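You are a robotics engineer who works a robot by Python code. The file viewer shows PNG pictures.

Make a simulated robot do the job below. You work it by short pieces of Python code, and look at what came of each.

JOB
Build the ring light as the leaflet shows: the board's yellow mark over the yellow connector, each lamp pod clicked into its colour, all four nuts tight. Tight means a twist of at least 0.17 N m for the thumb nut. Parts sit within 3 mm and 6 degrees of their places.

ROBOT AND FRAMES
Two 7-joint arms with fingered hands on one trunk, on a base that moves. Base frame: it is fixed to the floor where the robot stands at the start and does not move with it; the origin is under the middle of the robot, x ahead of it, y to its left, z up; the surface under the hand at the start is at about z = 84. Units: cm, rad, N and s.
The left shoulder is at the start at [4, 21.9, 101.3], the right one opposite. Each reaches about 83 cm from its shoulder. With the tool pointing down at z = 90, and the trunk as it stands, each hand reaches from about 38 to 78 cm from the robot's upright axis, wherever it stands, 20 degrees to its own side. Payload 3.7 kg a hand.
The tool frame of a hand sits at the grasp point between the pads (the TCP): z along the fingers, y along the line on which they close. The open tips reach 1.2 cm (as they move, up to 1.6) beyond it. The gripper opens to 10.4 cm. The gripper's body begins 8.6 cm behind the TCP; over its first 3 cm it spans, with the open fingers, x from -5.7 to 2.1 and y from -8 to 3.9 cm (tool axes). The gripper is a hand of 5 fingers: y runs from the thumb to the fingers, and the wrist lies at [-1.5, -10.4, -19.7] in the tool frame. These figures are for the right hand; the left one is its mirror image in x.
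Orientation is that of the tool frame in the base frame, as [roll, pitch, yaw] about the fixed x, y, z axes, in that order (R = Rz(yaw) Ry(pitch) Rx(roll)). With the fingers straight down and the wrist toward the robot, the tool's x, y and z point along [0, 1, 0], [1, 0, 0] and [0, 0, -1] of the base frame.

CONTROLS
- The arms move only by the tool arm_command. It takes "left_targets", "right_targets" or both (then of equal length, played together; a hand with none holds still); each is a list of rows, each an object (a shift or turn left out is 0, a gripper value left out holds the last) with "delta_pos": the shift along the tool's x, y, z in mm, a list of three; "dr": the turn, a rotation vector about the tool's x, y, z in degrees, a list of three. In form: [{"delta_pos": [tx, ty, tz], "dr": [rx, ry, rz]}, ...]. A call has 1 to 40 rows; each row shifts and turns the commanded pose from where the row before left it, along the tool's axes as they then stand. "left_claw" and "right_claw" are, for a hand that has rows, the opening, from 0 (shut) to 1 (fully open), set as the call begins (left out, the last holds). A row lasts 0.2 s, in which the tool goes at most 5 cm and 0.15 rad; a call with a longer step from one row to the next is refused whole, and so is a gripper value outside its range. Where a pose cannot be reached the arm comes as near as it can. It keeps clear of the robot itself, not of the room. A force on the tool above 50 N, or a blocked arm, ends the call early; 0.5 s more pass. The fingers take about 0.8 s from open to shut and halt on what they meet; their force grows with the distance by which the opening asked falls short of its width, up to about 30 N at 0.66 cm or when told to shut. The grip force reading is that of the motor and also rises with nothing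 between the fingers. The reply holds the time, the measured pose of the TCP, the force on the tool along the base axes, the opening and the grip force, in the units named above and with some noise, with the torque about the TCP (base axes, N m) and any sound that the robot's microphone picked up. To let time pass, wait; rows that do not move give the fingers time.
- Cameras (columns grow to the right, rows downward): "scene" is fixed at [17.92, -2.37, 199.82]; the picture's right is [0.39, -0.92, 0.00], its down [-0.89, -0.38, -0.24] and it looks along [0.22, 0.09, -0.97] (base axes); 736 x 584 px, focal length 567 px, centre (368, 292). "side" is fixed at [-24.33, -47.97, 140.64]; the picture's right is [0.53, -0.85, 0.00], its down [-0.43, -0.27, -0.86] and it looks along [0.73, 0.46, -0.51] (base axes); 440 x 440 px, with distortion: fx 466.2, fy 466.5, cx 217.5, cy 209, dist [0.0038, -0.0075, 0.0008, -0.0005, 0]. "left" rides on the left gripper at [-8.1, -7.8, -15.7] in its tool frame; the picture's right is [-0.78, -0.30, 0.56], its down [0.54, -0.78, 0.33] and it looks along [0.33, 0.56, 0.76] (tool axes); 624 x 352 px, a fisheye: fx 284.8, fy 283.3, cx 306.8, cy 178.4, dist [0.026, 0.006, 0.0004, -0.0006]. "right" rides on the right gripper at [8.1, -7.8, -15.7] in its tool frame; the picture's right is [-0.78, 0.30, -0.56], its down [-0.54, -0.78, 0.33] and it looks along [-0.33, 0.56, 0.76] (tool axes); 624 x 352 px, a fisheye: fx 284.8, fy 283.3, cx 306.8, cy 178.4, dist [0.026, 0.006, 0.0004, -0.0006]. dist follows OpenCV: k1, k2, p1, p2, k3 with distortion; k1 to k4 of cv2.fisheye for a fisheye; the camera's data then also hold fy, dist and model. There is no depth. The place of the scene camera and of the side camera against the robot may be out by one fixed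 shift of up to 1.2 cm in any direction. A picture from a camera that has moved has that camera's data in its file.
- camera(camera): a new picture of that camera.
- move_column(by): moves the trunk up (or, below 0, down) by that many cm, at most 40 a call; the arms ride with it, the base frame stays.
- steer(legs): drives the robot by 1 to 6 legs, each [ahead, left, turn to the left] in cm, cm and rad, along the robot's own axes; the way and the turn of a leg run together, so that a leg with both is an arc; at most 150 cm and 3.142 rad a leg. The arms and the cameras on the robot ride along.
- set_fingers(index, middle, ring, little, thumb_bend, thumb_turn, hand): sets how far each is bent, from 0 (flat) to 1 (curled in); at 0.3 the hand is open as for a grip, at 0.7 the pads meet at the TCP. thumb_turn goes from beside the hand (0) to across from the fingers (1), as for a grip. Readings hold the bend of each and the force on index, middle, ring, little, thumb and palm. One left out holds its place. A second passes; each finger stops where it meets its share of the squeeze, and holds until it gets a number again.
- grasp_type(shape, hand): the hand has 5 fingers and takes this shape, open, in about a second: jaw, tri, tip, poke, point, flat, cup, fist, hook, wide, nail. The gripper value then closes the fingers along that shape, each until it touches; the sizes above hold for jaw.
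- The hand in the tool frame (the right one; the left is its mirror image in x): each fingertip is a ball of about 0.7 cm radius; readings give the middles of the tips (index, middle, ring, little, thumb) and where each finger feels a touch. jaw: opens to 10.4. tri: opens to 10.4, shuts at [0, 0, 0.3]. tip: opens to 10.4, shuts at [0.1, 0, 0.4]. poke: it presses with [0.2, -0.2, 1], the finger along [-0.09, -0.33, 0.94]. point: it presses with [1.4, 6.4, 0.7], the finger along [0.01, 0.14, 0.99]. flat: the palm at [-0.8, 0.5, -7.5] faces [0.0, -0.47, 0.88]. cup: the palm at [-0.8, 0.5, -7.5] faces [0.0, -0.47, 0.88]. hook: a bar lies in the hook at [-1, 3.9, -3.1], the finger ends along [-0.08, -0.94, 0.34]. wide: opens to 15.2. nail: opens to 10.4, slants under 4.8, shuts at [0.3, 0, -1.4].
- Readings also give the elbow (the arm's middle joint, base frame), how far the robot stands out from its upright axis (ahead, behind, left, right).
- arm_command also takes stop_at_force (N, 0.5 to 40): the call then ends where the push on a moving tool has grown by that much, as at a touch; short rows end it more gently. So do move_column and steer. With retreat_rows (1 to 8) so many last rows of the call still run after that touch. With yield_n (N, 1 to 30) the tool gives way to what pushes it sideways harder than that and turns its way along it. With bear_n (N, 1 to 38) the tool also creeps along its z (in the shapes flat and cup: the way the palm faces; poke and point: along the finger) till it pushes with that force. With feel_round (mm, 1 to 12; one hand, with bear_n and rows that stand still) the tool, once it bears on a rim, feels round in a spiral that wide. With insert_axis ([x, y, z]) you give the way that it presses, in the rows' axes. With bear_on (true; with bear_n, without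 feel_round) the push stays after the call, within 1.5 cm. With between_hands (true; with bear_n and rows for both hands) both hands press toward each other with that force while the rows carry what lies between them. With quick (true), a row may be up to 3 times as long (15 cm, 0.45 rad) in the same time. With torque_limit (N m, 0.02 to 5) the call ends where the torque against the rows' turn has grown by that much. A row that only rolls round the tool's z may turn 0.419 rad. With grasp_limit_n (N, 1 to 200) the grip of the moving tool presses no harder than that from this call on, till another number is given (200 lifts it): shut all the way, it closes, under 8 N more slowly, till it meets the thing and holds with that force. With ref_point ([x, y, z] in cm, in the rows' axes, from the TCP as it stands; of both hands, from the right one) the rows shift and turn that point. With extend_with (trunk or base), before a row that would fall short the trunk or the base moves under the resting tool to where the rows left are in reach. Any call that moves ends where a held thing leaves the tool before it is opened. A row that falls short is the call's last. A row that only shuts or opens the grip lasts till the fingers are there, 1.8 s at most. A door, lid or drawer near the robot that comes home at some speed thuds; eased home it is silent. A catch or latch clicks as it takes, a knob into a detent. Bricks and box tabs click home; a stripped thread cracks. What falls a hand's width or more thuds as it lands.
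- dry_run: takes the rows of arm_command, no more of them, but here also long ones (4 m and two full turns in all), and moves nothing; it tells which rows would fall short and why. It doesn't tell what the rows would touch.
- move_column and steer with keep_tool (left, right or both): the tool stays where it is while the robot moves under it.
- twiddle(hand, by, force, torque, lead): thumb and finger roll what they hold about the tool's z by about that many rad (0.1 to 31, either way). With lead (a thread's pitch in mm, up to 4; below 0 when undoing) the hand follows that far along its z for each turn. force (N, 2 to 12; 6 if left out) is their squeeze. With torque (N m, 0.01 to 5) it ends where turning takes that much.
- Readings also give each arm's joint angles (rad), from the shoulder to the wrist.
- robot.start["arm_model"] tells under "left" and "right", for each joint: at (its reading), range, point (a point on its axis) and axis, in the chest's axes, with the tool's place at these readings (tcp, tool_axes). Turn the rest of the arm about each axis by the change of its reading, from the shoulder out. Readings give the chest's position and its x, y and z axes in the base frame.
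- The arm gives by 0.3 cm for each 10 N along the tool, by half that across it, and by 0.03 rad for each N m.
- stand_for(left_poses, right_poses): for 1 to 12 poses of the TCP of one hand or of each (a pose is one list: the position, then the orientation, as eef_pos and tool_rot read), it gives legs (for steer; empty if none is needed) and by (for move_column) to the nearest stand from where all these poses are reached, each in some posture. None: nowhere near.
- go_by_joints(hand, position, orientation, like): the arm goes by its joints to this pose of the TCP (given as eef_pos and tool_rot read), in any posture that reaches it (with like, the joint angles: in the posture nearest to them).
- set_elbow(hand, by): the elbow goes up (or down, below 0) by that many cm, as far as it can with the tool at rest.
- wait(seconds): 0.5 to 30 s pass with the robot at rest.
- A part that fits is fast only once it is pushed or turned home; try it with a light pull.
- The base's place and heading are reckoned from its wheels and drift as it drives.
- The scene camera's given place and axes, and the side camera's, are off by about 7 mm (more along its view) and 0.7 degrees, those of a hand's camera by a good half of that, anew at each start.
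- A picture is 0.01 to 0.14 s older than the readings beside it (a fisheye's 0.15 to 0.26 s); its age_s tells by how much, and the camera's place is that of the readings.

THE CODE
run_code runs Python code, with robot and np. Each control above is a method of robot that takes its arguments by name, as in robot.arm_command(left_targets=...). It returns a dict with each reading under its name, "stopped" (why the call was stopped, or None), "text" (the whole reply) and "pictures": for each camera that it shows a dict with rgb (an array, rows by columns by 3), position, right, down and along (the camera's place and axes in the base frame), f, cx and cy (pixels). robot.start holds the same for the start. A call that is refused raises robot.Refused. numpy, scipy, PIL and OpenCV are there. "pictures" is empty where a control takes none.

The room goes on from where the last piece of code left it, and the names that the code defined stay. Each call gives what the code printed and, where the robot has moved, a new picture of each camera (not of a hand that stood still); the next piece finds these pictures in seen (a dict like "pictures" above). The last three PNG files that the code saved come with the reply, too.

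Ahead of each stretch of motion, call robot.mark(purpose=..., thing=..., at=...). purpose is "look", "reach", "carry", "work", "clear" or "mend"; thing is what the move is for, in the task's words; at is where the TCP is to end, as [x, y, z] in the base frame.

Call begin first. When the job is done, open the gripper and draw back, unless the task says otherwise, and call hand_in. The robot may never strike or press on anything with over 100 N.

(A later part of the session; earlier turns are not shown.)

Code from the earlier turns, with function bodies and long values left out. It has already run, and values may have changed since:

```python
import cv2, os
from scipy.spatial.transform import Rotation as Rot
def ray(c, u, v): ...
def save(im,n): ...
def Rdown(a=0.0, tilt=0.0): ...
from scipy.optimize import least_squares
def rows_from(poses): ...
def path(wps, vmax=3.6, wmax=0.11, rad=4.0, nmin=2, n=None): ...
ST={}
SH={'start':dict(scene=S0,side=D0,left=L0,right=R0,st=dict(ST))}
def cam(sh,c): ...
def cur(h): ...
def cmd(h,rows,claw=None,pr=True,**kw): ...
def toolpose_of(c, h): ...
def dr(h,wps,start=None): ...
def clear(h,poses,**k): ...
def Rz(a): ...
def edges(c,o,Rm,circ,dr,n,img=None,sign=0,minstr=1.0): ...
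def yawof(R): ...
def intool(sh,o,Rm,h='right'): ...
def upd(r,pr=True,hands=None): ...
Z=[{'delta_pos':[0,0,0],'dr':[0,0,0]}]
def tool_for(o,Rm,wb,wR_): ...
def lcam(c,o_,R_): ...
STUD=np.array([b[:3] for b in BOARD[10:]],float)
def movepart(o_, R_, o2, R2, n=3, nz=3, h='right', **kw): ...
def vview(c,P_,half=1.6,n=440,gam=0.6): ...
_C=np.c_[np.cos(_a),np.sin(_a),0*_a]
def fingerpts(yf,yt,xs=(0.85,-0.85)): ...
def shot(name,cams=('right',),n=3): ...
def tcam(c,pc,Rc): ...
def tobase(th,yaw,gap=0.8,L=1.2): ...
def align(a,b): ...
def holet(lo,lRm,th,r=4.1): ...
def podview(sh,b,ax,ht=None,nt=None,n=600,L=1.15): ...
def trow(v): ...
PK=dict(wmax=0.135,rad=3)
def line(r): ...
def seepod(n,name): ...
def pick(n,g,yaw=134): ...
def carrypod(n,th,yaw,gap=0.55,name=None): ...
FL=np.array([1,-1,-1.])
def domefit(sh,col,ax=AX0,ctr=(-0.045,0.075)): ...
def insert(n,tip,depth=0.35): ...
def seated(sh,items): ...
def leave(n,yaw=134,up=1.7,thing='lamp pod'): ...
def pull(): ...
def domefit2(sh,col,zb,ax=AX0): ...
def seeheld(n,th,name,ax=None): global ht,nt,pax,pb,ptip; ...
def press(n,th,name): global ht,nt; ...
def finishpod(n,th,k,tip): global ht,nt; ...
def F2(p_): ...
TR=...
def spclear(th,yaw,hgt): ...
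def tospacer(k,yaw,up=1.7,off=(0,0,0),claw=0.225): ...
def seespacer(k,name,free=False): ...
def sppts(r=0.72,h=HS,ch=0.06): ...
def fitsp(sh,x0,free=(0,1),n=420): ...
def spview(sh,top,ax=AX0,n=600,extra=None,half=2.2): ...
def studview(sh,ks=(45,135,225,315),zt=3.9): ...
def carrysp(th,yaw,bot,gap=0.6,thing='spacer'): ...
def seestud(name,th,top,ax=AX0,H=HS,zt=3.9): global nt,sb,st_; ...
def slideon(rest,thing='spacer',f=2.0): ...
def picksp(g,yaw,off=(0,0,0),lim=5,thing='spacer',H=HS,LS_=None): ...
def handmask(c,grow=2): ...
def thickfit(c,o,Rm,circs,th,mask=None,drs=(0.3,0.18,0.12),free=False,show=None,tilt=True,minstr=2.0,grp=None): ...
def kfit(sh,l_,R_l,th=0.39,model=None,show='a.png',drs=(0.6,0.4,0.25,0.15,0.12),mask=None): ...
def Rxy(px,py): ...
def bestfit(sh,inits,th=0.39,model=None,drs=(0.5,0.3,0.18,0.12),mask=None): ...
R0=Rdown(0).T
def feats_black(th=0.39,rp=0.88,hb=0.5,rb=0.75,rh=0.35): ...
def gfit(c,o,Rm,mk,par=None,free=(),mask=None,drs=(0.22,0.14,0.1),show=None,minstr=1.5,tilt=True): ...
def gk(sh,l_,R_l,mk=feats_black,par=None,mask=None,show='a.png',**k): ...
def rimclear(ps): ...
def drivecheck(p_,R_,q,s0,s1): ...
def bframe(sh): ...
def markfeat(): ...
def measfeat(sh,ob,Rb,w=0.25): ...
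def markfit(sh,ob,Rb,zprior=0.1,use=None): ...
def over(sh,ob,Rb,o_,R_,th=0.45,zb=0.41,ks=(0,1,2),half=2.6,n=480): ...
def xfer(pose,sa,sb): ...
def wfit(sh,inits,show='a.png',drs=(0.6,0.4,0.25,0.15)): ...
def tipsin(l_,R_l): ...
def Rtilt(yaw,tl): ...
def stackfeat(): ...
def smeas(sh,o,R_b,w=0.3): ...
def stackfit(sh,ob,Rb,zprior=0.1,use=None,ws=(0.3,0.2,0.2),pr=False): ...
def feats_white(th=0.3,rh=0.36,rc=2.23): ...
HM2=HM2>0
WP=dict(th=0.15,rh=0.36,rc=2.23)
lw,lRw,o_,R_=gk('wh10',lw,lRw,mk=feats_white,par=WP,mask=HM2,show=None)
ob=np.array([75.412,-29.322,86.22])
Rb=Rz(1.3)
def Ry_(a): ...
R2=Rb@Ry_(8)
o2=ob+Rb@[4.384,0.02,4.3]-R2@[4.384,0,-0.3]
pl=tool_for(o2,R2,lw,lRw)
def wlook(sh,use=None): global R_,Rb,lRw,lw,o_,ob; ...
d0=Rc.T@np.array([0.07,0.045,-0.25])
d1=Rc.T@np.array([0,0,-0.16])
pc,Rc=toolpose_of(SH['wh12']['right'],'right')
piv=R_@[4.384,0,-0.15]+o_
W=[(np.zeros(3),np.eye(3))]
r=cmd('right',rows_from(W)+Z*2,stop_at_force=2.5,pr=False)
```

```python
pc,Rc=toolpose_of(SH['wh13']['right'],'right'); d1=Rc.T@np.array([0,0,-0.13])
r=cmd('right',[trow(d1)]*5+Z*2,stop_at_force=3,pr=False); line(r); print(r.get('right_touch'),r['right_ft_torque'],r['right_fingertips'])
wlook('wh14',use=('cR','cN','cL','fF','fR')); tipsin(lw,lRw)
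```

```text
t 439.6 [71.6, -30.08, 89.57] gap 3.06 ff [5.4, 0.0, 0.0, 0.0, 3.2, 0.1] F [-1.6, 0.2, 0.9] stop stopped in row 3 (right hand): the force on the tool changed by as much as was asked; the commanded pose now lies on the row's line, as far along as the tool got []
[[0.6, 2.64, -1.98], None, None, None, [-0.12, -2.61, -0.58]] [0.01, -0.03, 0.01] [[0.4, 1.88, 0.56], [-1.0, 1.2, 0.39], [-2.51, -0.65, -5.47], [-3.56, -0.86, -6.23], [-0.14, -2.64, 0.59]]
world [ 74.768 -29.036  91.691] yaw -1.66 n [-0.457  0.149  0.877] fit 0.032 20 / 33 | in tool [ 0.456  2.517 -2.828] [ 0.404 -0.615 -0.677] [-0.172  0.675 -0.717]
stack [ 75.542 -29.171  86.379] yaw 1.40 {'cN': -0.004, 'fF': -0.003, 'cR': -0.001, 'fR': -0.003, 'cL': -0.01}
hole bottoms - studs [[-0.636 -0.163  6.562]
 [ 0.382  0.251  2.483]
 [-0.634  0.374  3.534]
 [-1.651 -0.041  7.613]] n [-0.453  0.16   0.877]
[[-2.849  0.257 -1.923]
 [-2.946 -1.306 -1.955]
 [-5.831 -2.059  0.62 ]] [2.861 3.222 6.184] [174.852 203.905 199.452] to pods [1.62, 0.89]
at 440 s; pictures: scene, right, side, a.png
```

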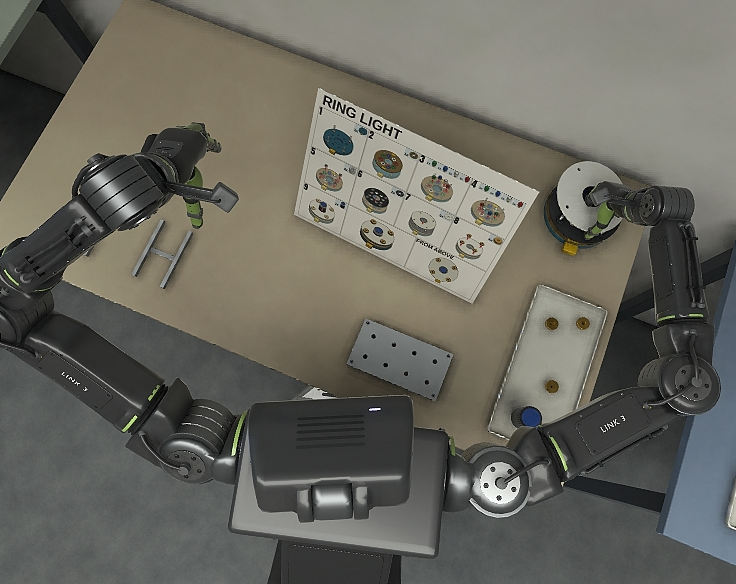

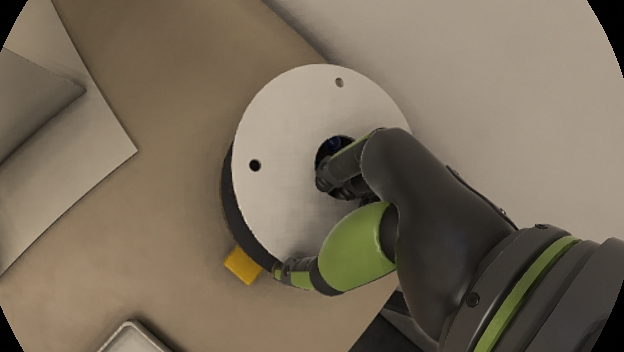

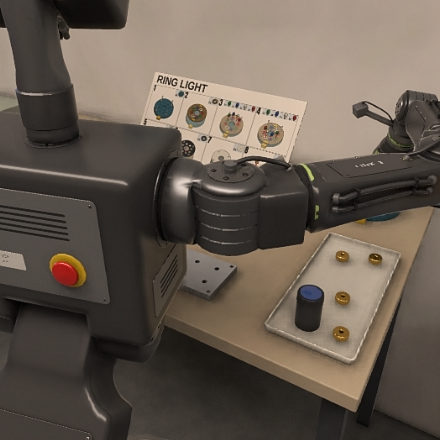

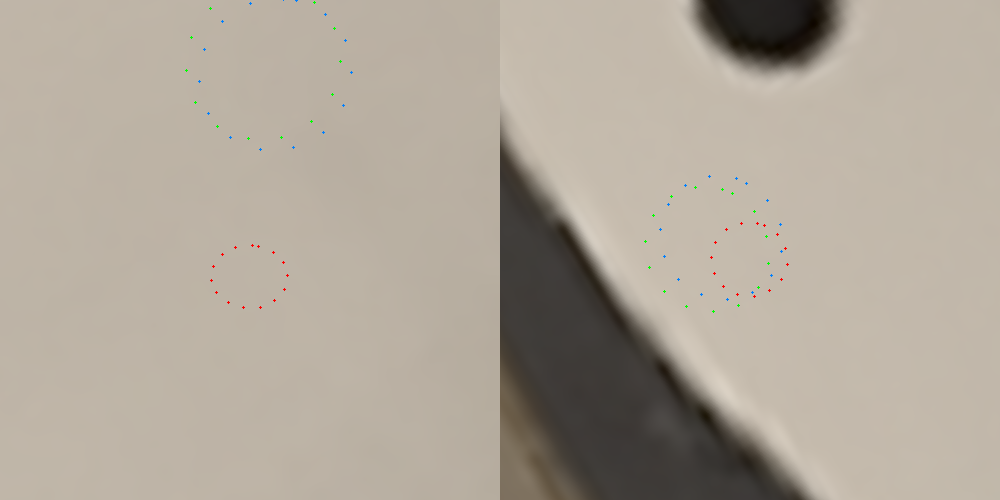

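```python
HM3=np.zeros((352,624),np.uint8)
cv2.fillPoly(HM3,[np.array([[312,180],[322,152],[385,122],[624,122],[624,352],[330,352],[270,290],[270,262],[290,252],[316,250],[326,222],[340,204],[318,196]])],1); HM3=HM3>0
def wfit2(sh,inits,mask,show='a.png'):
    c=cam(sh,'right'); pc,Rc=toolpose_of(SH[sh]['right'],'right'); best=None
    for l_,R_l in inits:
        try: o,Rm,i_=gfit(c,pc+Rc@l_,Rc@R_l,feats_white,WP,mask=mask,drs=(0.8,0.5,0.3,0.2,0.12),minstr=3)
        except Exception as e: continue
        if best is None or i_['inl']>best[2]['inl']: best=(o,Rm,i_)
    return gk(sh,*intool(sh,best[0],best[1]),mk=feats_white,par=WP,mask=mask,show=show,drs=(0.14,0.1))
ini=[(np.array([x,4.7,z]),Rxy(p_,q)@R0@Rz(-y)) for x in (-0.2,0.4) for z,p_ in ((-2.7,-15),(-3.2,-20)) for q in (0,8,-8) for y in (10,18)]
lw,lRw,o_,R_=wfit2('wh14',ini,HM3)
print('hole bottoms - studs',((STUD+[0,0,-0.3])@R_.T+o_-ob)@Rb-STUD,'n',(Rb.T@R_)[:,2]); tipsin(lw,lRw)
pc,Rc=toolpose_of(SH['wh14']['right'],'right'); print('tips in stack',(np.array(ST['right_fingertips'])@Rc.T+pc-ob)@Rb, ST['right_bend'])
```

```text
world [ 76.464 -28.956  91.497] yaw 1.64 n [-0.01  -0.165  0.986] fit 0.01 138 / 141 | in tool [ 0.068  4.147 -3.163] [ 0.009 -0.328 -0.945] [-0.225  0.92  -0.322]
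hole bottoms - studs [[0.902 0.2   5.609]
 [0.903 0.163 5.478]
 [0.961 0.283 4.034]
 [0.96  0.32  4.164]] n [-0.014 -0.165  0.986]
[[-3.357 -0.406 -2.77 ]
 [-3.614 -1.906 -2.4  ]
 [-7.403 -1.907 -1.322]] [3.382 4.085 7.645] [186.899 207.805 194.446] to pods [1.24, 0.38]
tips in stack [[-2.388  0.234  2.268]
 [-2.64  -1.307  2.382]
 [-2.195 -3.784  8.188]
 [-1.912 -4.916  8.791]
 [-6.444 -1.503  3.389]] [0.6, 0.66, 0.95, 0.96, 0.6, 1.0]
at 440 s; pictures: a.png
```

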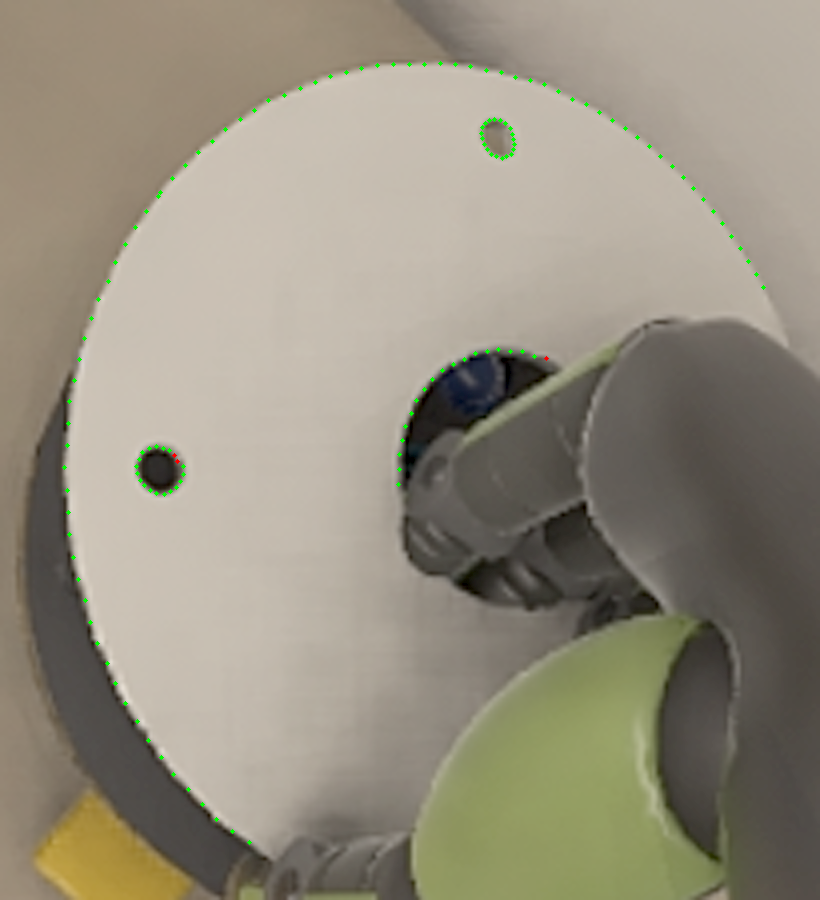

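```python
pc,Rc=toolpose_of(SH['wh14']['right'],'right'); print('tool in stack',(pc-ob)@Rb,Rb.T@Rc)
for yf in (1.9,2.5,3.0,3.3,3.8):
    P_,r_=fingerpts(yf,-5.3,xs=(0.6,-1.05)); Q=(P_@Rc.T+pc-ob)@Rb; out=[]
    for j in (0,1):
        q=Q[16*j:16*j+16]; k=np.argsort(q[:,2]); c_=np.array([np.interp(4.1,q[k,2],q[k,i]) for i in (0,1)]); out.append((q[0],c_,round(float(np.linalg.norm(c_-[0.93,0.24])),2)))
    print(yf,out)
q=Q[32:]; print('thumb',q[0],q[4])
```

```text
tool in stack [-3.858 -0.708  3.247] [[-0.231  0.923 -0.308]
 [ 0.959  0.27   0.09 ]
 [ 0.167 -0.274 -0.947]]
1.9 [(array([-2.361,  0.415,  2.466]), array([-0.368,  0.611]), 1.35), (array([-1.979, -1.167,  2.191]), array([ 0.26 , -0.959]), 1.37)]
2.5 [(array([-1.807,  0.577,  2.302]), array([0.052, 0.712]), 1.0), (array([-1.425, -1.005,  2.027]), array([ 0.652, -0.864]), 1.14)]
3.0 [(array([-1.345,  0.712,  2.165]), array([0.398, 0.796]), 0.77), (array([-0.964, -0.87 ,  1.89 ]), array([ 0.976, -0.786]), 1.03)]
3.3 [(array([-1.068,  0.793,  2.082]), array([0.603, 0.845]), 0.69), (array([-0.687, -0.789,  1.808]), array([ 1.17 , -0.739]), 1.01)]
3.8 [(array([-0.607,  0.928,  1.945]), array([0.942, 0.927]), 0.69), (array([-0.226, -0.654,  1.671]), array([ 1.489, -0.662]), 1.06)]
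thumb [-8.842 -2.113  4.416] [-8.145 -2.136  5.513]
at 440 s; pictures: none, as the robot has not moved
```

```python
robot.mark(purpose='mend',thing='white disc',at=[71.6,-30.1,89.85])
d1=Rc.T@np.array([-0.03,0,0.13]); r=cmd('right',[trow(d1)]*2,pr=False); line(r); print(r.get('right_touch'))
r=upd(robot.set_fingers(index=0.53,middle=0.53,thumb_bend=0.36,hand='right'),False); line(r); print(r.get('right_touch'),r['right_fingertips'])
shot('wh15',n=4)
ob,Rb=stackfit('wh15',np.r_[ob[:2],86.22],Rb,0.15,use=('cR','cN','cL','fF','fR'))
ini=[intool('wh15',ob+Rb@[x,y,z],Rb@Rz(a)) for x,y,z in ((0.9,0.25,4.25),(0.3,0.25,4.25),(0.9,-0.4,4.25),(1.4,0.4,4.25),(0,0,2.45)) for a in (-3,0,3)]
lw,lRw,o_,R_=wfit2('wh15',ini,HM2)
print('hole bottoms - studs',((STUD+[0,0,-0.3])@R_.T+o_-ob)@Rb-STUD,'n',(Rb.T@R_)[:,2],'yaw',yawof(Rb.T@R_))
```

```text
t 440.4 [71.61, -30.11, 89.68] gap 2.88 ff [2.6, 1.1, 0.1, 0.0, 3.5, 0.0] F [0.3, 0.9, -0.5] stop None []
[[0.56, 2.55, -2.25], [-1.27, 2.58, -2.13], None, None, [-0.08, -2.74, -0.72]]
t 441.7 [71.64, -30.11, 89.7] gap 6.69 ff [0.0, 0.0, 0.0, 0.0, 0.0, 0.0] F [0.23, -0.14, -0.31] stop None []
None [[0.64, 2.96, 0.33], [-1.04, 2.98, 0.33], [-2.5, -0.73, -5.63], [-3.56, -0.86, -6.23], [-0.59, -5.26, 0.29]]
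stack [ 75.486 -29.272  86.203] yaw 1.28 {'cN': -0.003, 'fF': -0.002, 'cR': -0.003, 'fR': -0.0, 'cL': -0.005}
world [ 76.291 -29.116  90.481] yaw 0.76 n [-0.001  0.003  1.   ] fit 0.01 133 / 138 | in tool [-0.114  4.344 -2.157] [ 0.17  -0.273 -0.947] [-0.241  0.92  -0.308]
hole bottoms - studs [[0.848 0.097 3.97 ]
 [0.849 0.176 3.963]
 [0.769 0.177 3.986]
 [0.768 0.097 3.993]] n [-0.001  0.003  1.   ] yaw -0.5220153541482944
at 442 s; pictures: scene, right, side, a.png
```

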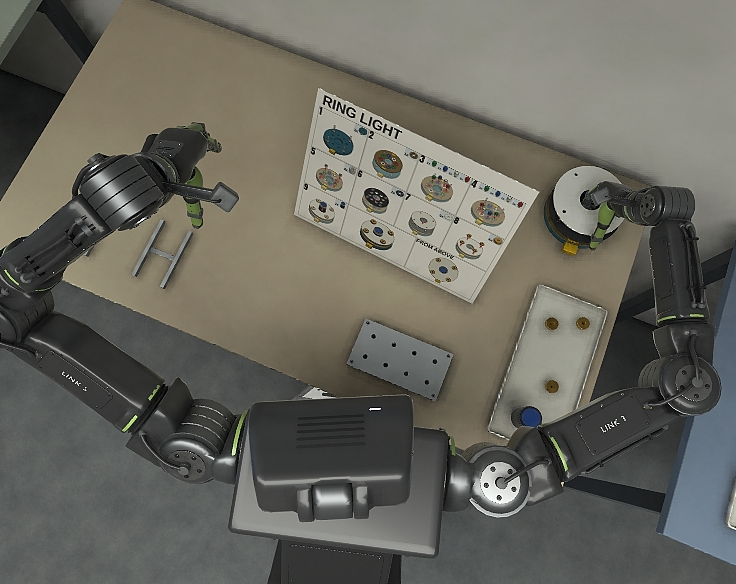

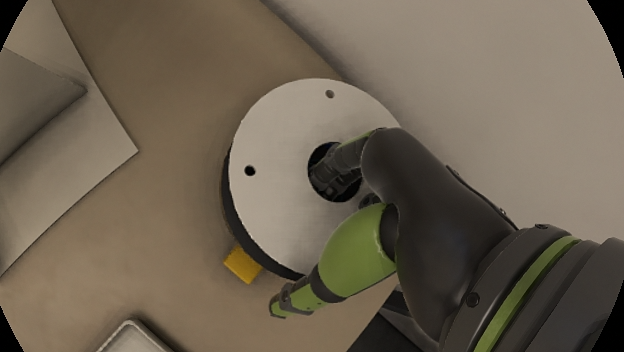

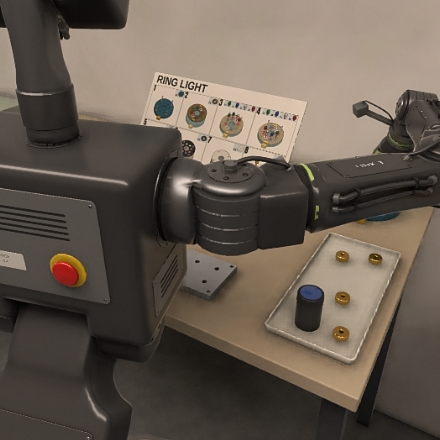

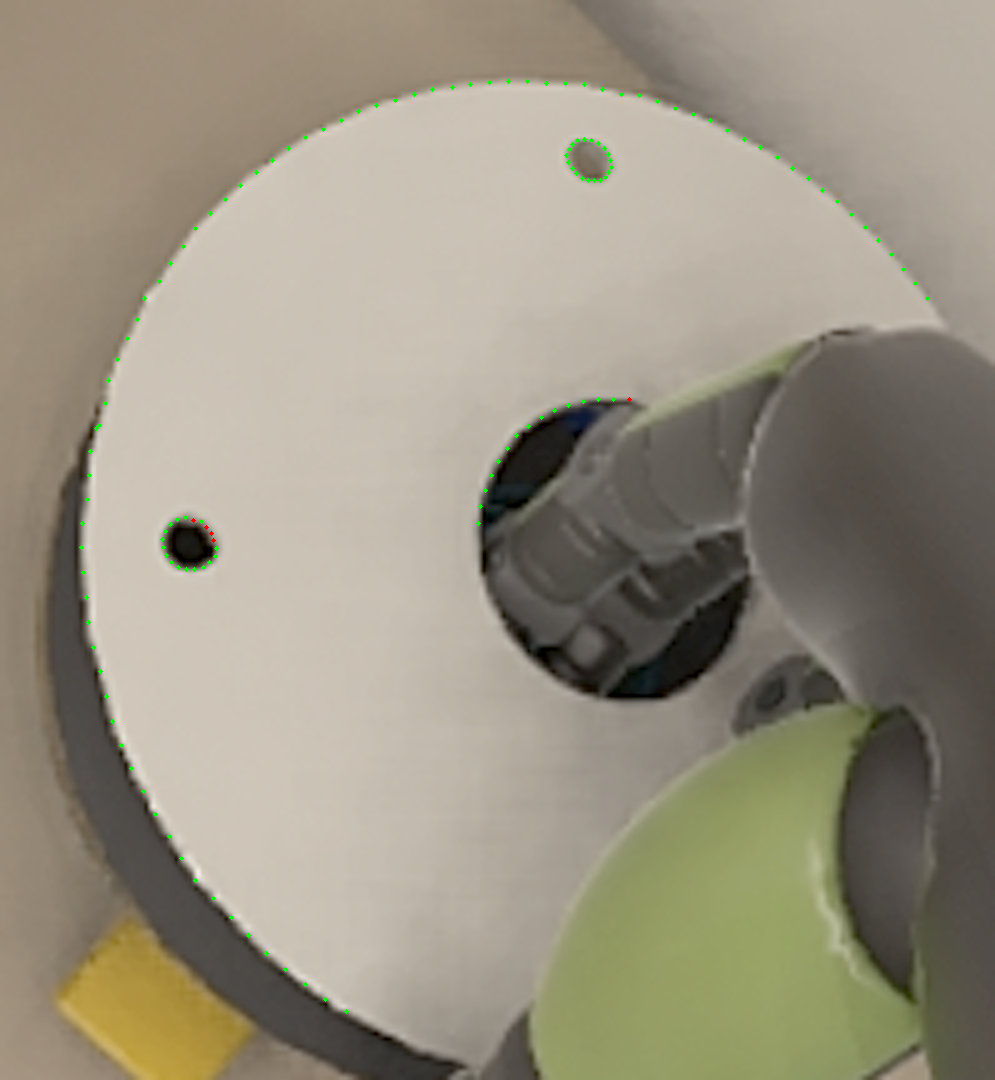

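```python
def ballsin(sh):
    pc,Rc=toolpose_of(SH[sh]['right'],'right'); return pc,Rc,(np.array(ST['right_fingertips'])[[0,1,4]]@Rc.T+pc-ob)@Rb
pc,Rc,B=ballsin('wh15'); print(B); cen=(o_-ob)@Rb
u=B[0]-B[1]; u[2]=0; u/=np.linalg.norm(u); dv=np.array([-u[1],u[0],0]); print(dv)
M1=np.r_[cen[:2],4.1]+1.05*dv; M2=np.r_[cen[:2]*0.42,4.1]+1.28*dv; M0=B[:2].mean(0)
W=[(np.zeros(3),np.eye(3))]+[(Rc.T@Rb@(m-M0),np.eye(3)) for m in (M0+(M1-M0)*[0.3,0.3,0.2],M0+(M1-M0)*[0.7,0.7,0.55],M0+(M1-M0)*[1,1,0.85],M1)+tuple(M1+(M2-M1)*k/4 for k in range(1,5))]
robot.mark(purpose='mend',thing='white disc',at=[float(v) for v in pc+Rb@(M2-M0)])
r=cmd('right',rows_from(W)+Z*2,stop_at_force=2,pr=False); line(r); print(r.get('right_touch'))
def wlook2(sh,mask=HM2):
    global lw,lRw,o_,R_,ob,Rb
    if sh not in SH: shot(sh,n=4)
    ob,Rb=stackfit(sh,np.r_[ob[:2],86.22],Rb,0.15,use=('cR','cN','cL','fF','fR'))
    ini=[intool(sh,ob+Rb@[x,y,z],Rb@Rz(a)) for x,y,z in ((0.8,0.15,4.25),(0.3,0.1,4.25),(-0.2,0,4.25),(0,0,2.45)) for a in (-2,2)]
    lw,lRw,o_,R_=wfit2(sh,ini,mask,show='b.png')
    print('hole bottoms - studs',((STUD+[0,0,-0.3])@R_.T+o_-ob)@Rb-STUD,'n',(Rb.T@R_)[:,2],'yaw',yawof(Rb.T@R_)); print('balls',ballsin(sh)[2])
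    q=lcam(cam(sh,'right'),ob,Rb); ims=[]
    for k in (0,1):
        im,to,a=vview(q,STUD[k]+[0,0,3.9],half=1.3,n=500,gam=0.6)
        for P_,col in ((_C[::5]*0.2+STUD[k]+[0,0,3.95],(255,0,0)),(((_C[::5]*0.36+STUD[k])@R_.T+o_-ob)@Rb,(0,255,0)),(((_C[::5]*0.36+STUD[k]-[0,0,0.3])@R_.T+o_-ob)@Rb,(0,128,255))):
            for u in to(P_): cv2.circle(im,(int(u[0]),int(u[1])),1,col,-1)
        ims.append(im)
    save(np.hstack(ims),'a.png')
wlook2('wh16')
```

```text
[[-1.407  0.71   2.424]
 [-0.998 -0.894  2.138]
 [-8.697 -2.703  4.498]]
[-0.969 -0.247  0.   ]
t 444.0 [71.75, -30.17, 91.45] gap 6.59 ff [0.1, 0.2, 0.0, 0.0, 0.1, 0.0] F [-0.06, 0.23, 0.35] stop None []
None
stack [ 75.631 -29.187  86.108] yaw 1.29 {'cN': -0.003, 'fF': -0.002, 'cR': 0.002, 'fR': 0.002, 'cL': 0.007}
world [ 76.007 -29.159  90.376] yaw 0.78 n [-0.003  0.001  1.   ] fit 0.008 134 / 138 | in tool [-0.19   4.24  -0.163] [ 0.169 -0.273 -0.947] [-0.239  0.921 -0.309]
hole bottoms - studs [[ 0.417 -0.02   3.978]
 [ 0.417  0.058  3.951]
 [ 0.339  0.058  3.958]
 [ 0.338 -0.02   3.986]] n [-0.003  0.001  1.   ] yaw -0.5112958179296954
balls [[-1.148  0.515  4.287]
 [-0.741 -1.09   4.   ]
 [-8.25  -2.897  6.302]]
at 444 s; pictures: scene, right, side, b.png, a.png
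```

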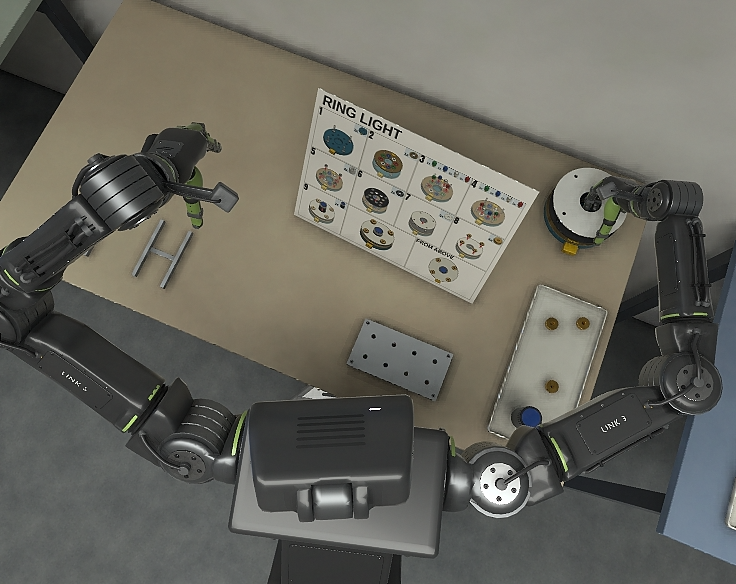

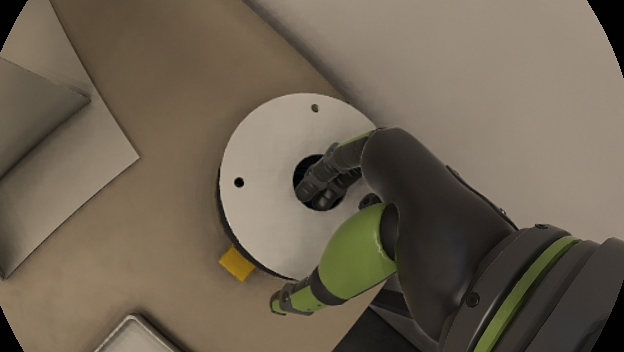

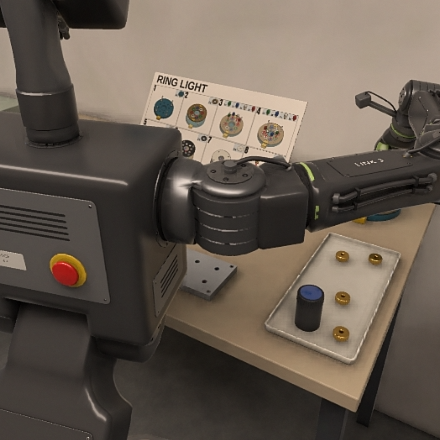

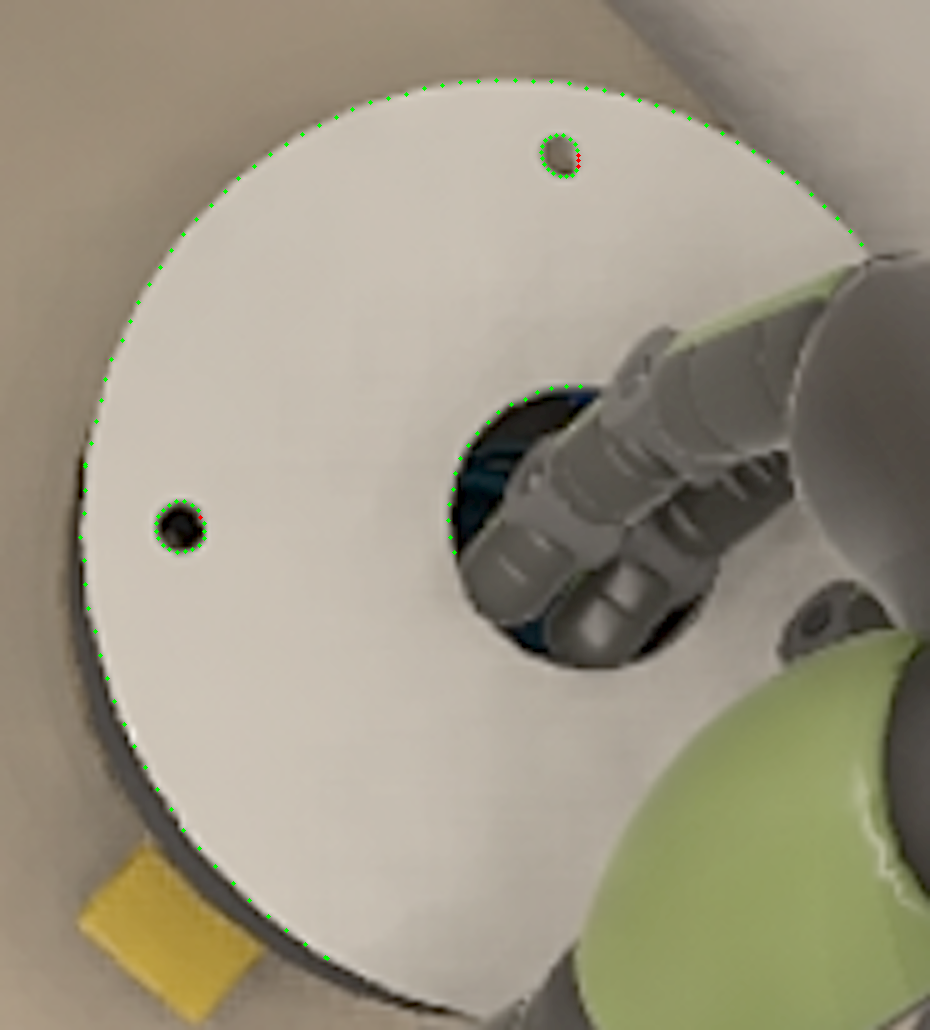

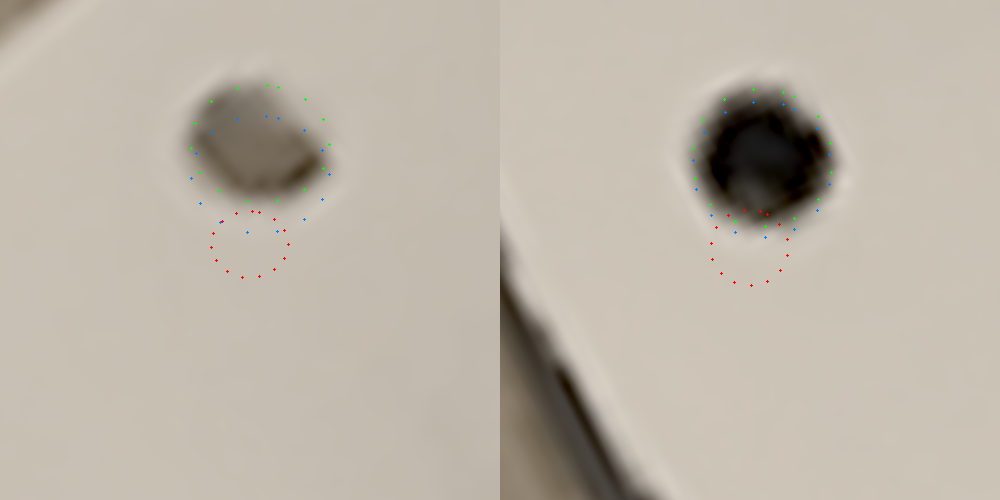

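```python
pc,Rc=toolpose_of(SH['wh16']['right'],'right'); d1=Rc.T@Rb@np.array([-0.085,0.0,0.0])
r=cmd('right',[trow(d1)]*5+Z*3,stop_at_force=2,pr=False); line(r); print(r.get('right_touch')); print(r['text'][-200:])
wlook2('wh17')
```

```text
t 445.8 [71.34, -30.31, 91.46] gap 6.59 ff [0.1, 0.0, 0.0, 0.0, 0.1, 0.1] F [-0.31, 0.03, 0.33] stop None []
None
x, y, heading: [7.62, -3.27, 0.26]
stands out: [61.8, 37.5, 53.9, 55.3]
chest position: [7.71, -3.26, 110.91]
chest axes: [[0.9658, 0.2592, -0.0016], [-0.2592, 0.9658, 0.0006], [0.0017, -0.0002, 1.0]]
stack [ 75.498 -29.226  86.217] yaw 1.25 {'cN': -0.003, 'fF': -0.002, 'cR': 0.009, 'fR': 0.002, 'cL': 0.011}
world [ 75.491 -29.236  88.74 ] yaw 1.40 n [-0.006 -0.004  1.   ] fit 0.01 130 / 143 | in tool [-0.495  4.776  1.415] [ 0.167 -0.278 -0.946] [-0.228  0.922 -0.312]
hole bottoms - studs [[-0.017  0.002  2.265]
 [-0.016 -0.02   2.211]
 [ 0.006 -0.02   2.181]
 [ 0.005  0.002  2.235]] n [-0.006 -0.003  1.   ] yaw 0.1426446288832526
balls [[-1.615  0.485  4.236]
 [-1.207 -1.119  3.948]
 [-8.713 -2.932  6.259]]
at 446 s; pictures: scene, right, side, b.png, a.png
```

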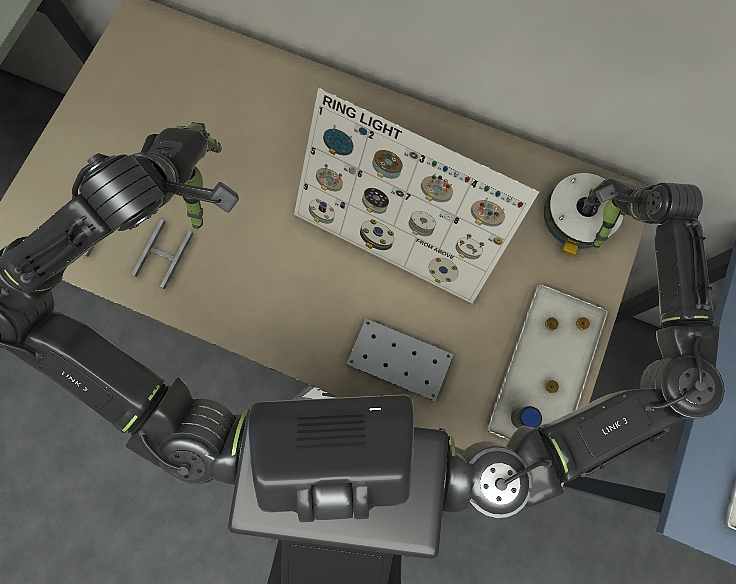

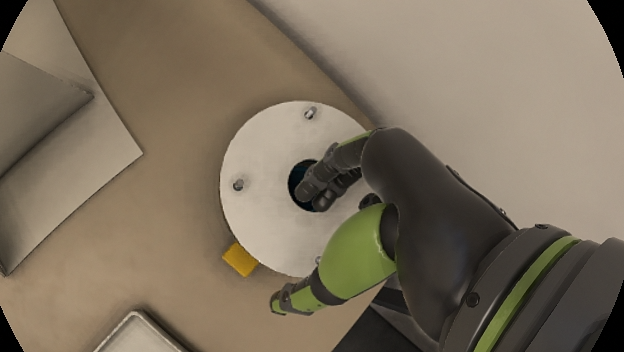

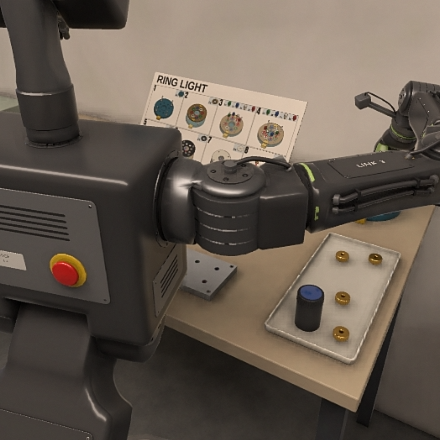

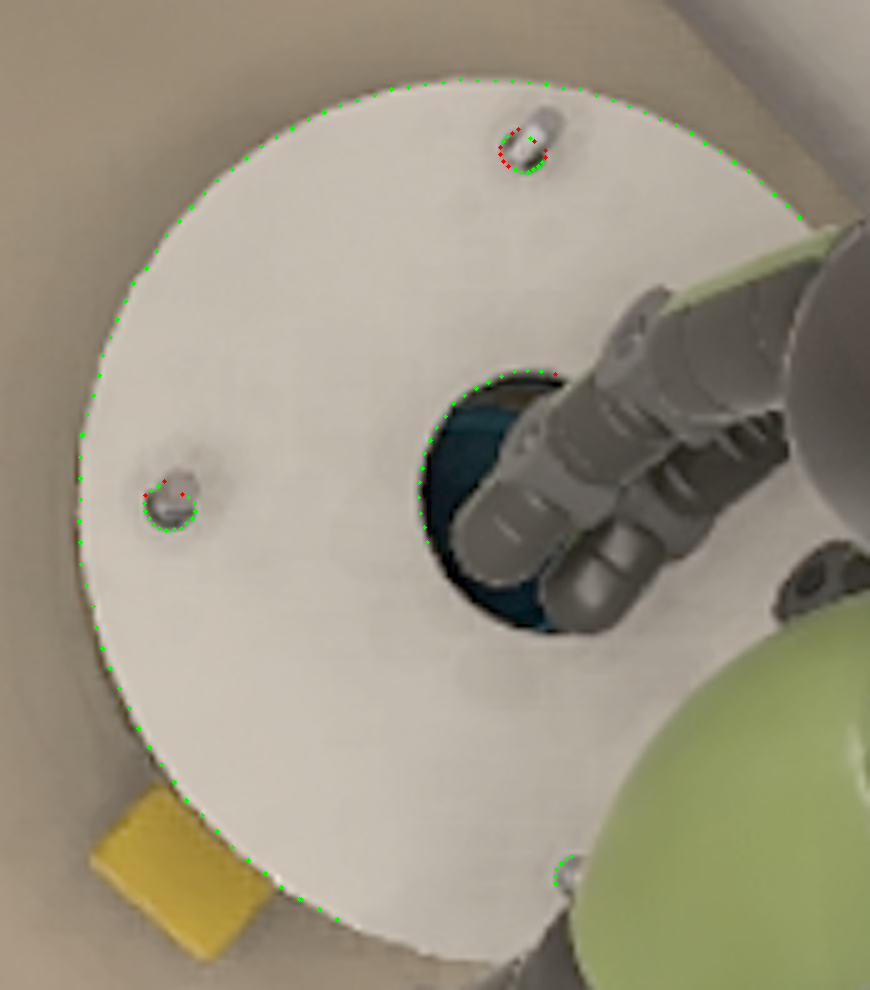

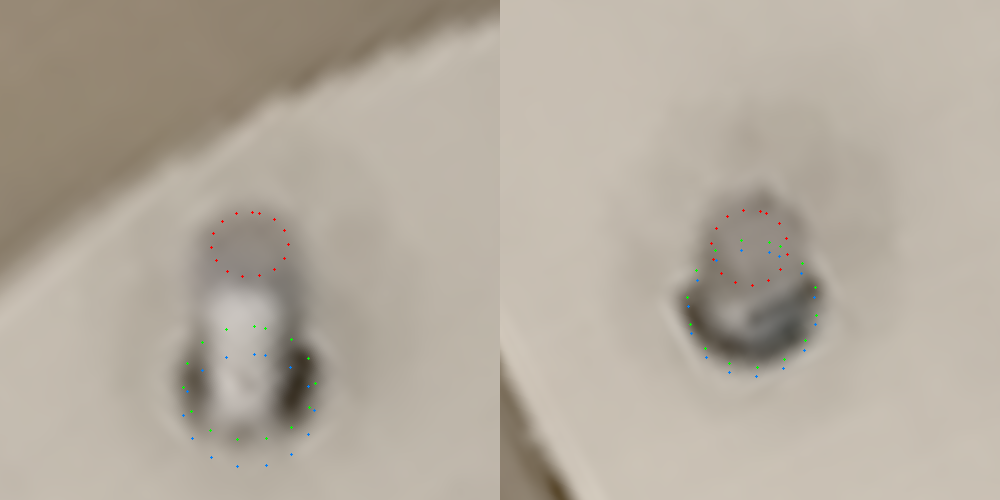

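```python
BC4=np.array([75.49,-29.23,86.22]); BY4=1.35; WZ=2.5
dF=np.array([-0.6,-1.0,0]); TR4={k:v+dF for k,v in TR.items() if k[0] in 'nl'}
p,R=cur('right'); Rt=Rdown(55); pt=TR4['nA']+[0,0,3.2]
w=[(p+[0,0,3.5],R),(np.array([60,-31,95.]),Rdown(40)),(pt+[0,0,2],Rt),(pt,Rt)]
ps=path([(p,R)]+w,**PK); t=dr('right',w); print(len(ps),clear('right',ps,gap=7),t)
assert t.startswith('every') and clear('right',ps,gap=7)[0]>3
robot.mark(purpose='reach',thing='thumb nut',at=[float(v) for v in pt])
r=cmd('right',rows_from(ps),pr=False); line(r)
r=upd(robot.grasp_type(shape='tip',hand='right'),False); print(r['right_fingertips'],r['right_bend'],r['right_finger_gap'])
shot('nA1',cams=('right','scene'),n=4)
c=cam('nA1','right'); ims=[vview(c,TR4[k]-[0,0,0.5],half=2.2,n=500,gam=0.7)[0] for k in ('nA','nB','nC')]; save(np.hstack(ims),'a.png')
```

```text
12 (9.2, 0, 10) every row is in reach
t 449.2 [50.49, -30.7, 89.04] gap 6.59 ff [0.0, 0.0, 0.0, 0.0, 0.0, 0.0] F [-0.9, 0.2, -0.3] stop None []
[[-0.04, 5.61, 0.26], [-0.9, -0.4, -4.3], [-2.5, -0.73, -5.63], [-3.56, -0.86, -6.23], [0.02, -5.93, 0.26]] [0.31, 0.9, 0.95, 0.96, 0.34, 0.97] 9.75
at 450 s; pictures: scene, right, side, a.png
```

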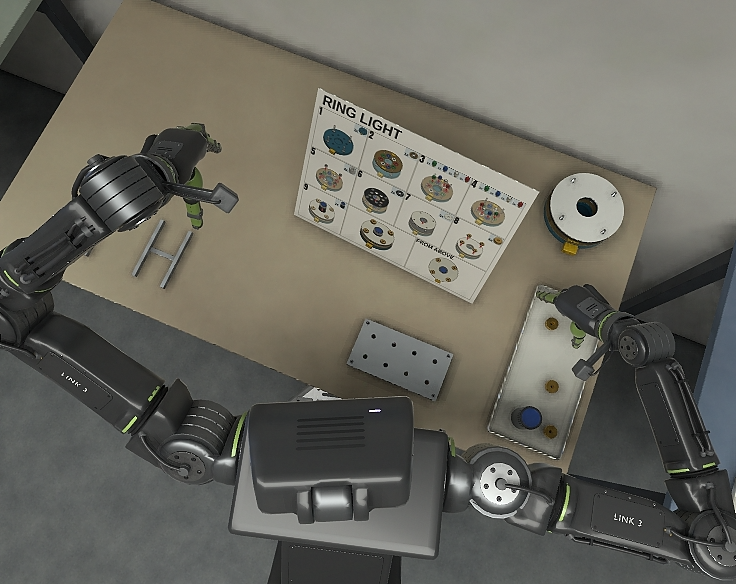

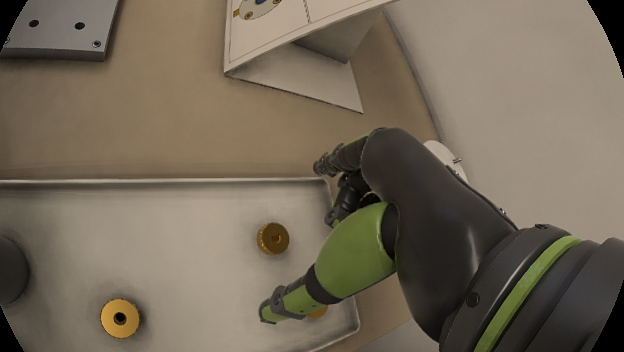

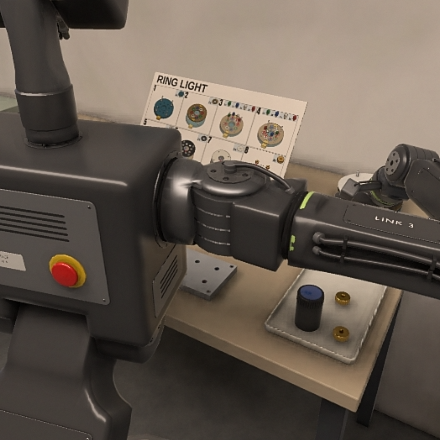

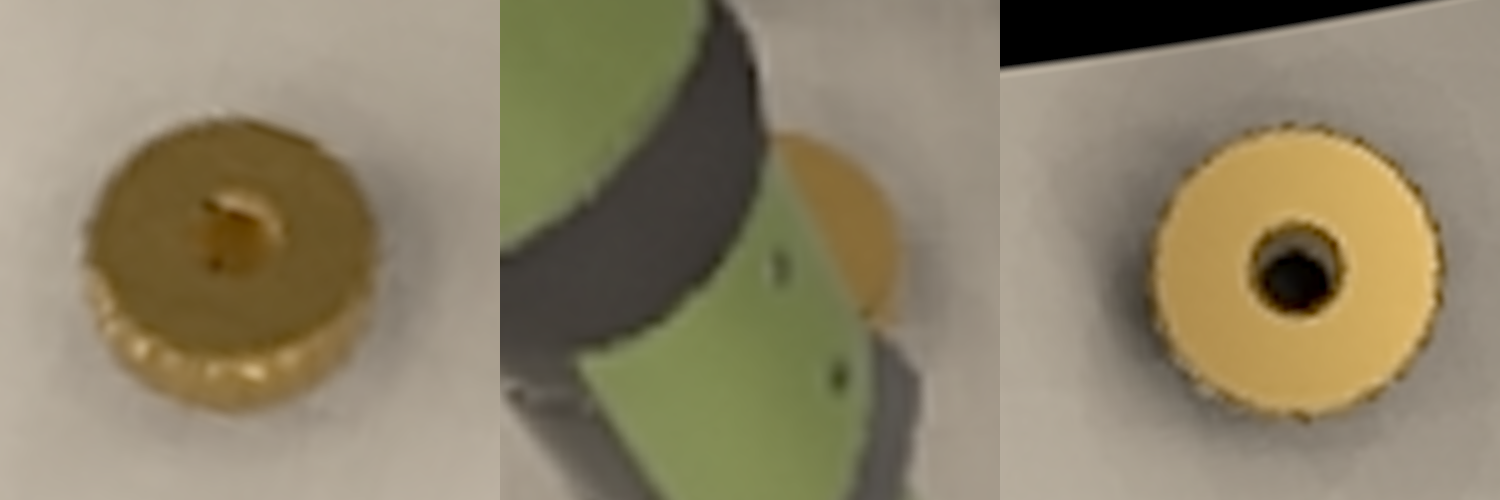

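```python
def brass(c):
    q=dict(c); g=c.get('f32',c['rgb'].astype(np.float32)); s=(g[...,0]-g[...,2])/(g[...,0]+g[...,2]+10)*200; q['f32']=np.ascontiguousarray(s[...,None].repeat(3,2)).astype(np.float32); return q
def nutfit(c,top,Rm=np.eye(3),r=1.27,h=1.0,free=(),mask=None,drs=(0.6,0.3,0.15),pr=True,minstr=4):
    q=brass(c); top=np.array(top,float); Rm=Rm.copy(); par=dict(r=r,h=h,z=0.,a=0.,b=0.)
    for d_ in drs:
        v=-(Rm.T@(c['position']-top))[:2]; az=np.degrees(np.arctan2(v[1],v[0]))
        E=[edges(q,top,Rm,[0,0,0,par['r'],az-88,az+88],d_,24,sign=-1,minstr=minstr),edges(q,top,Rm,[0,0,-par['h'],par['r'],az+92,az+268],d_,24,sign=-1,minstr=minstr)]
        e=np.vstack(E)
        if mask is not None: e=e[~mask[np.round(e[:,1]).astype(int),np.round(e[:,0]).astype(int)]]
        d=ray(c,e[:,0],e[:,1])
        def unp(x):
            pp={**par,**{k:par[k]+x[2+i] for i,k in enumerate(free)}}; return top+Rm@[x[0],x[1],pp['z']],Rm@Rot.from_rotvec([pp['a'],pp['b'],0]).as_matrix(),pp
        def res(x):
            t_,RR,pp=unp(x); pc=RR.T@(c['position']-t_); dl=d@RR
            return np.min([np.linalg.norm(pc[:2]+dl[:,:2]*((-z_-pc[2])/dl[:,2])[:,None],axis=1) for z_ in np.linspace(0,pp['h'],5)],0)-pp['r']
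        s_=least_squares(res,np.zeros(2+len(free)),loss='cauchy',f_scale=0.04); top,Rm,par=unp(s_.x); par.update(z=0.,a=0.,b=0.)
    if pr: print('nut',top,'r %.3f h %.2f'%(par['r'],par['h']),'med %.3f'%np.median(np.abs(s_.fun)),len(e))
    return top,Rm,par,e
c=cam('nA1','right')
for k in ('nA','nC'):
    t_,_,pp,e=nutfit(c,TR4[k],free=('r','h'))
nA,_,pp,e=nutfit(c,TR4['nA'],free=('r','h')); NR,NH=pp['r'],pp['h']
nC,_,_,_=nutfit(c,TR4['nC'],r=NR,h=NH)
cs=cam('nA1','side') if 'side' in SH['nA1'] else None
print(intool('nA1',nA,np.eye(3))[0])
im=seen['side']['rgb'][290:345,325:365]; save(cv2.resize(im,None,fx=14,fy=14,interpolation=cv2.INTER_CUBIC),'a.png')
```

```text
nut [ 50.158 -30.74   85.71 ] r 1.209 h 0.83 med 0.010 48
nut [ 38.098 -34.547  85.71 ] r 1.287 h -0.00 med 0.010 48
nut [ 50.158 -30.74   85.71 ] r 1.209 h 0.83 med 0.010 48
nut [ 38.138 -34.608  85.71 ] r 1.209 h 0.83 med 0.068 46
[ 0.232 -0.254  3.176]
at 450 s; pictures: a.png
```

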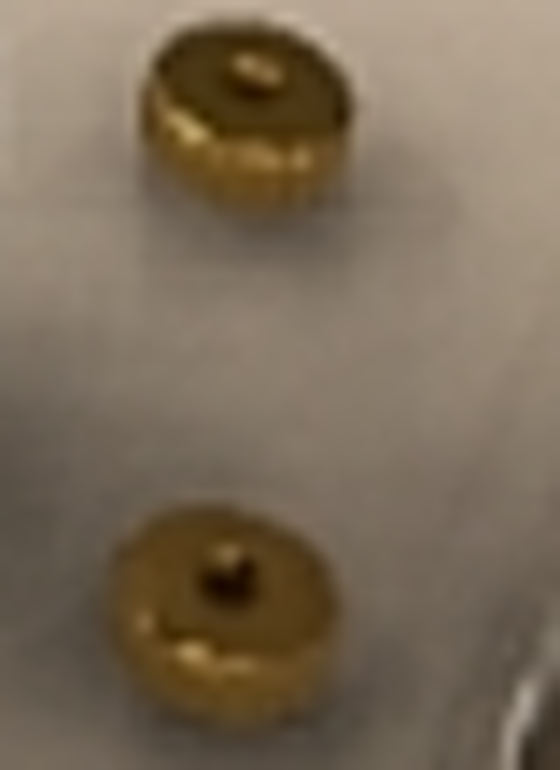

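```python
NR,NH=1.22,0.85; NT=np.array([0.05,0.0,0.02])
d=intool('nA1',nA,np.eye(3))[0]-NT
robot.mark(purpose='reach',thing='thumb nut',at=[float(v) for v in nA])
rows=[trow(d*[0.4,0.4,0.1]),trow(d*[0.4,0.4,0.15]),trow(d*[0.2,0.2,0.15]),trow(d*[0,0,0.16]),trow(d*[0,0,0.16]),trow(d*[0,0,0.16]),trow(d*[0,0,0.12])]+Z*2
r=cmd('right',rows,claw=0.36,stop_at_force=2,grasp_limit_n=5,pr=False); line(r); print(r['right_fingertips'],r.get('right_touch'))
shot('nA2',n=4)
def nutview(sh,top,ax=np.array([0,0,1.]),extra=None,half=2.6,n=600):
    c=cam(sh,'right'); pc,Rc=toolpose_of(SH[sh]['right'],'right'); q=tcam(c,pc,Rc); Rr=align(np.array([0,0,1.]),-ax*FL)
    im,to,a=vview(q,[0,-0.1,-0.8],half=half,n=n,gam=0.6)
    for z_,r_ in [(0,NR),(0,0.4),(-NH,NR)]:
        for u in to((_C[::3]*r_+[0,0,z_])@Rr.T+top*FL): cv2.circle(im,(int(u[0]),int(u[1])),1,(255,0,0),-1)
    for P_,col in (extra or []):
        for u in to(P_*FL): cv2.circle(im,(int(u[0]),int(u[1])),1,col,-1)
    return im
l_=intool('nA2',nA,np.eye(3))[0]; print(l_); save(nutview('nA2',l_),'a.png')
```

```text
t 452.2 [50.1, -30.8, 85.87] gap 3.88 ff [0.0, 0.0, 0.1, 0.0, 0.1, 0.1] F [0.27, 0.06, -0.11] stop None []
[[0.0, 2.58, 0.37], [-0.93, -0.46, -4.82], [-2.44, -0.73, -5.5], [-3.56, -0.86, -6.23], [-0.01, -2.68, 0.32]] None
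[ 0.101 -0.054  0.05 ]
at 452 s; pictures: scene, right, side, a.png
```

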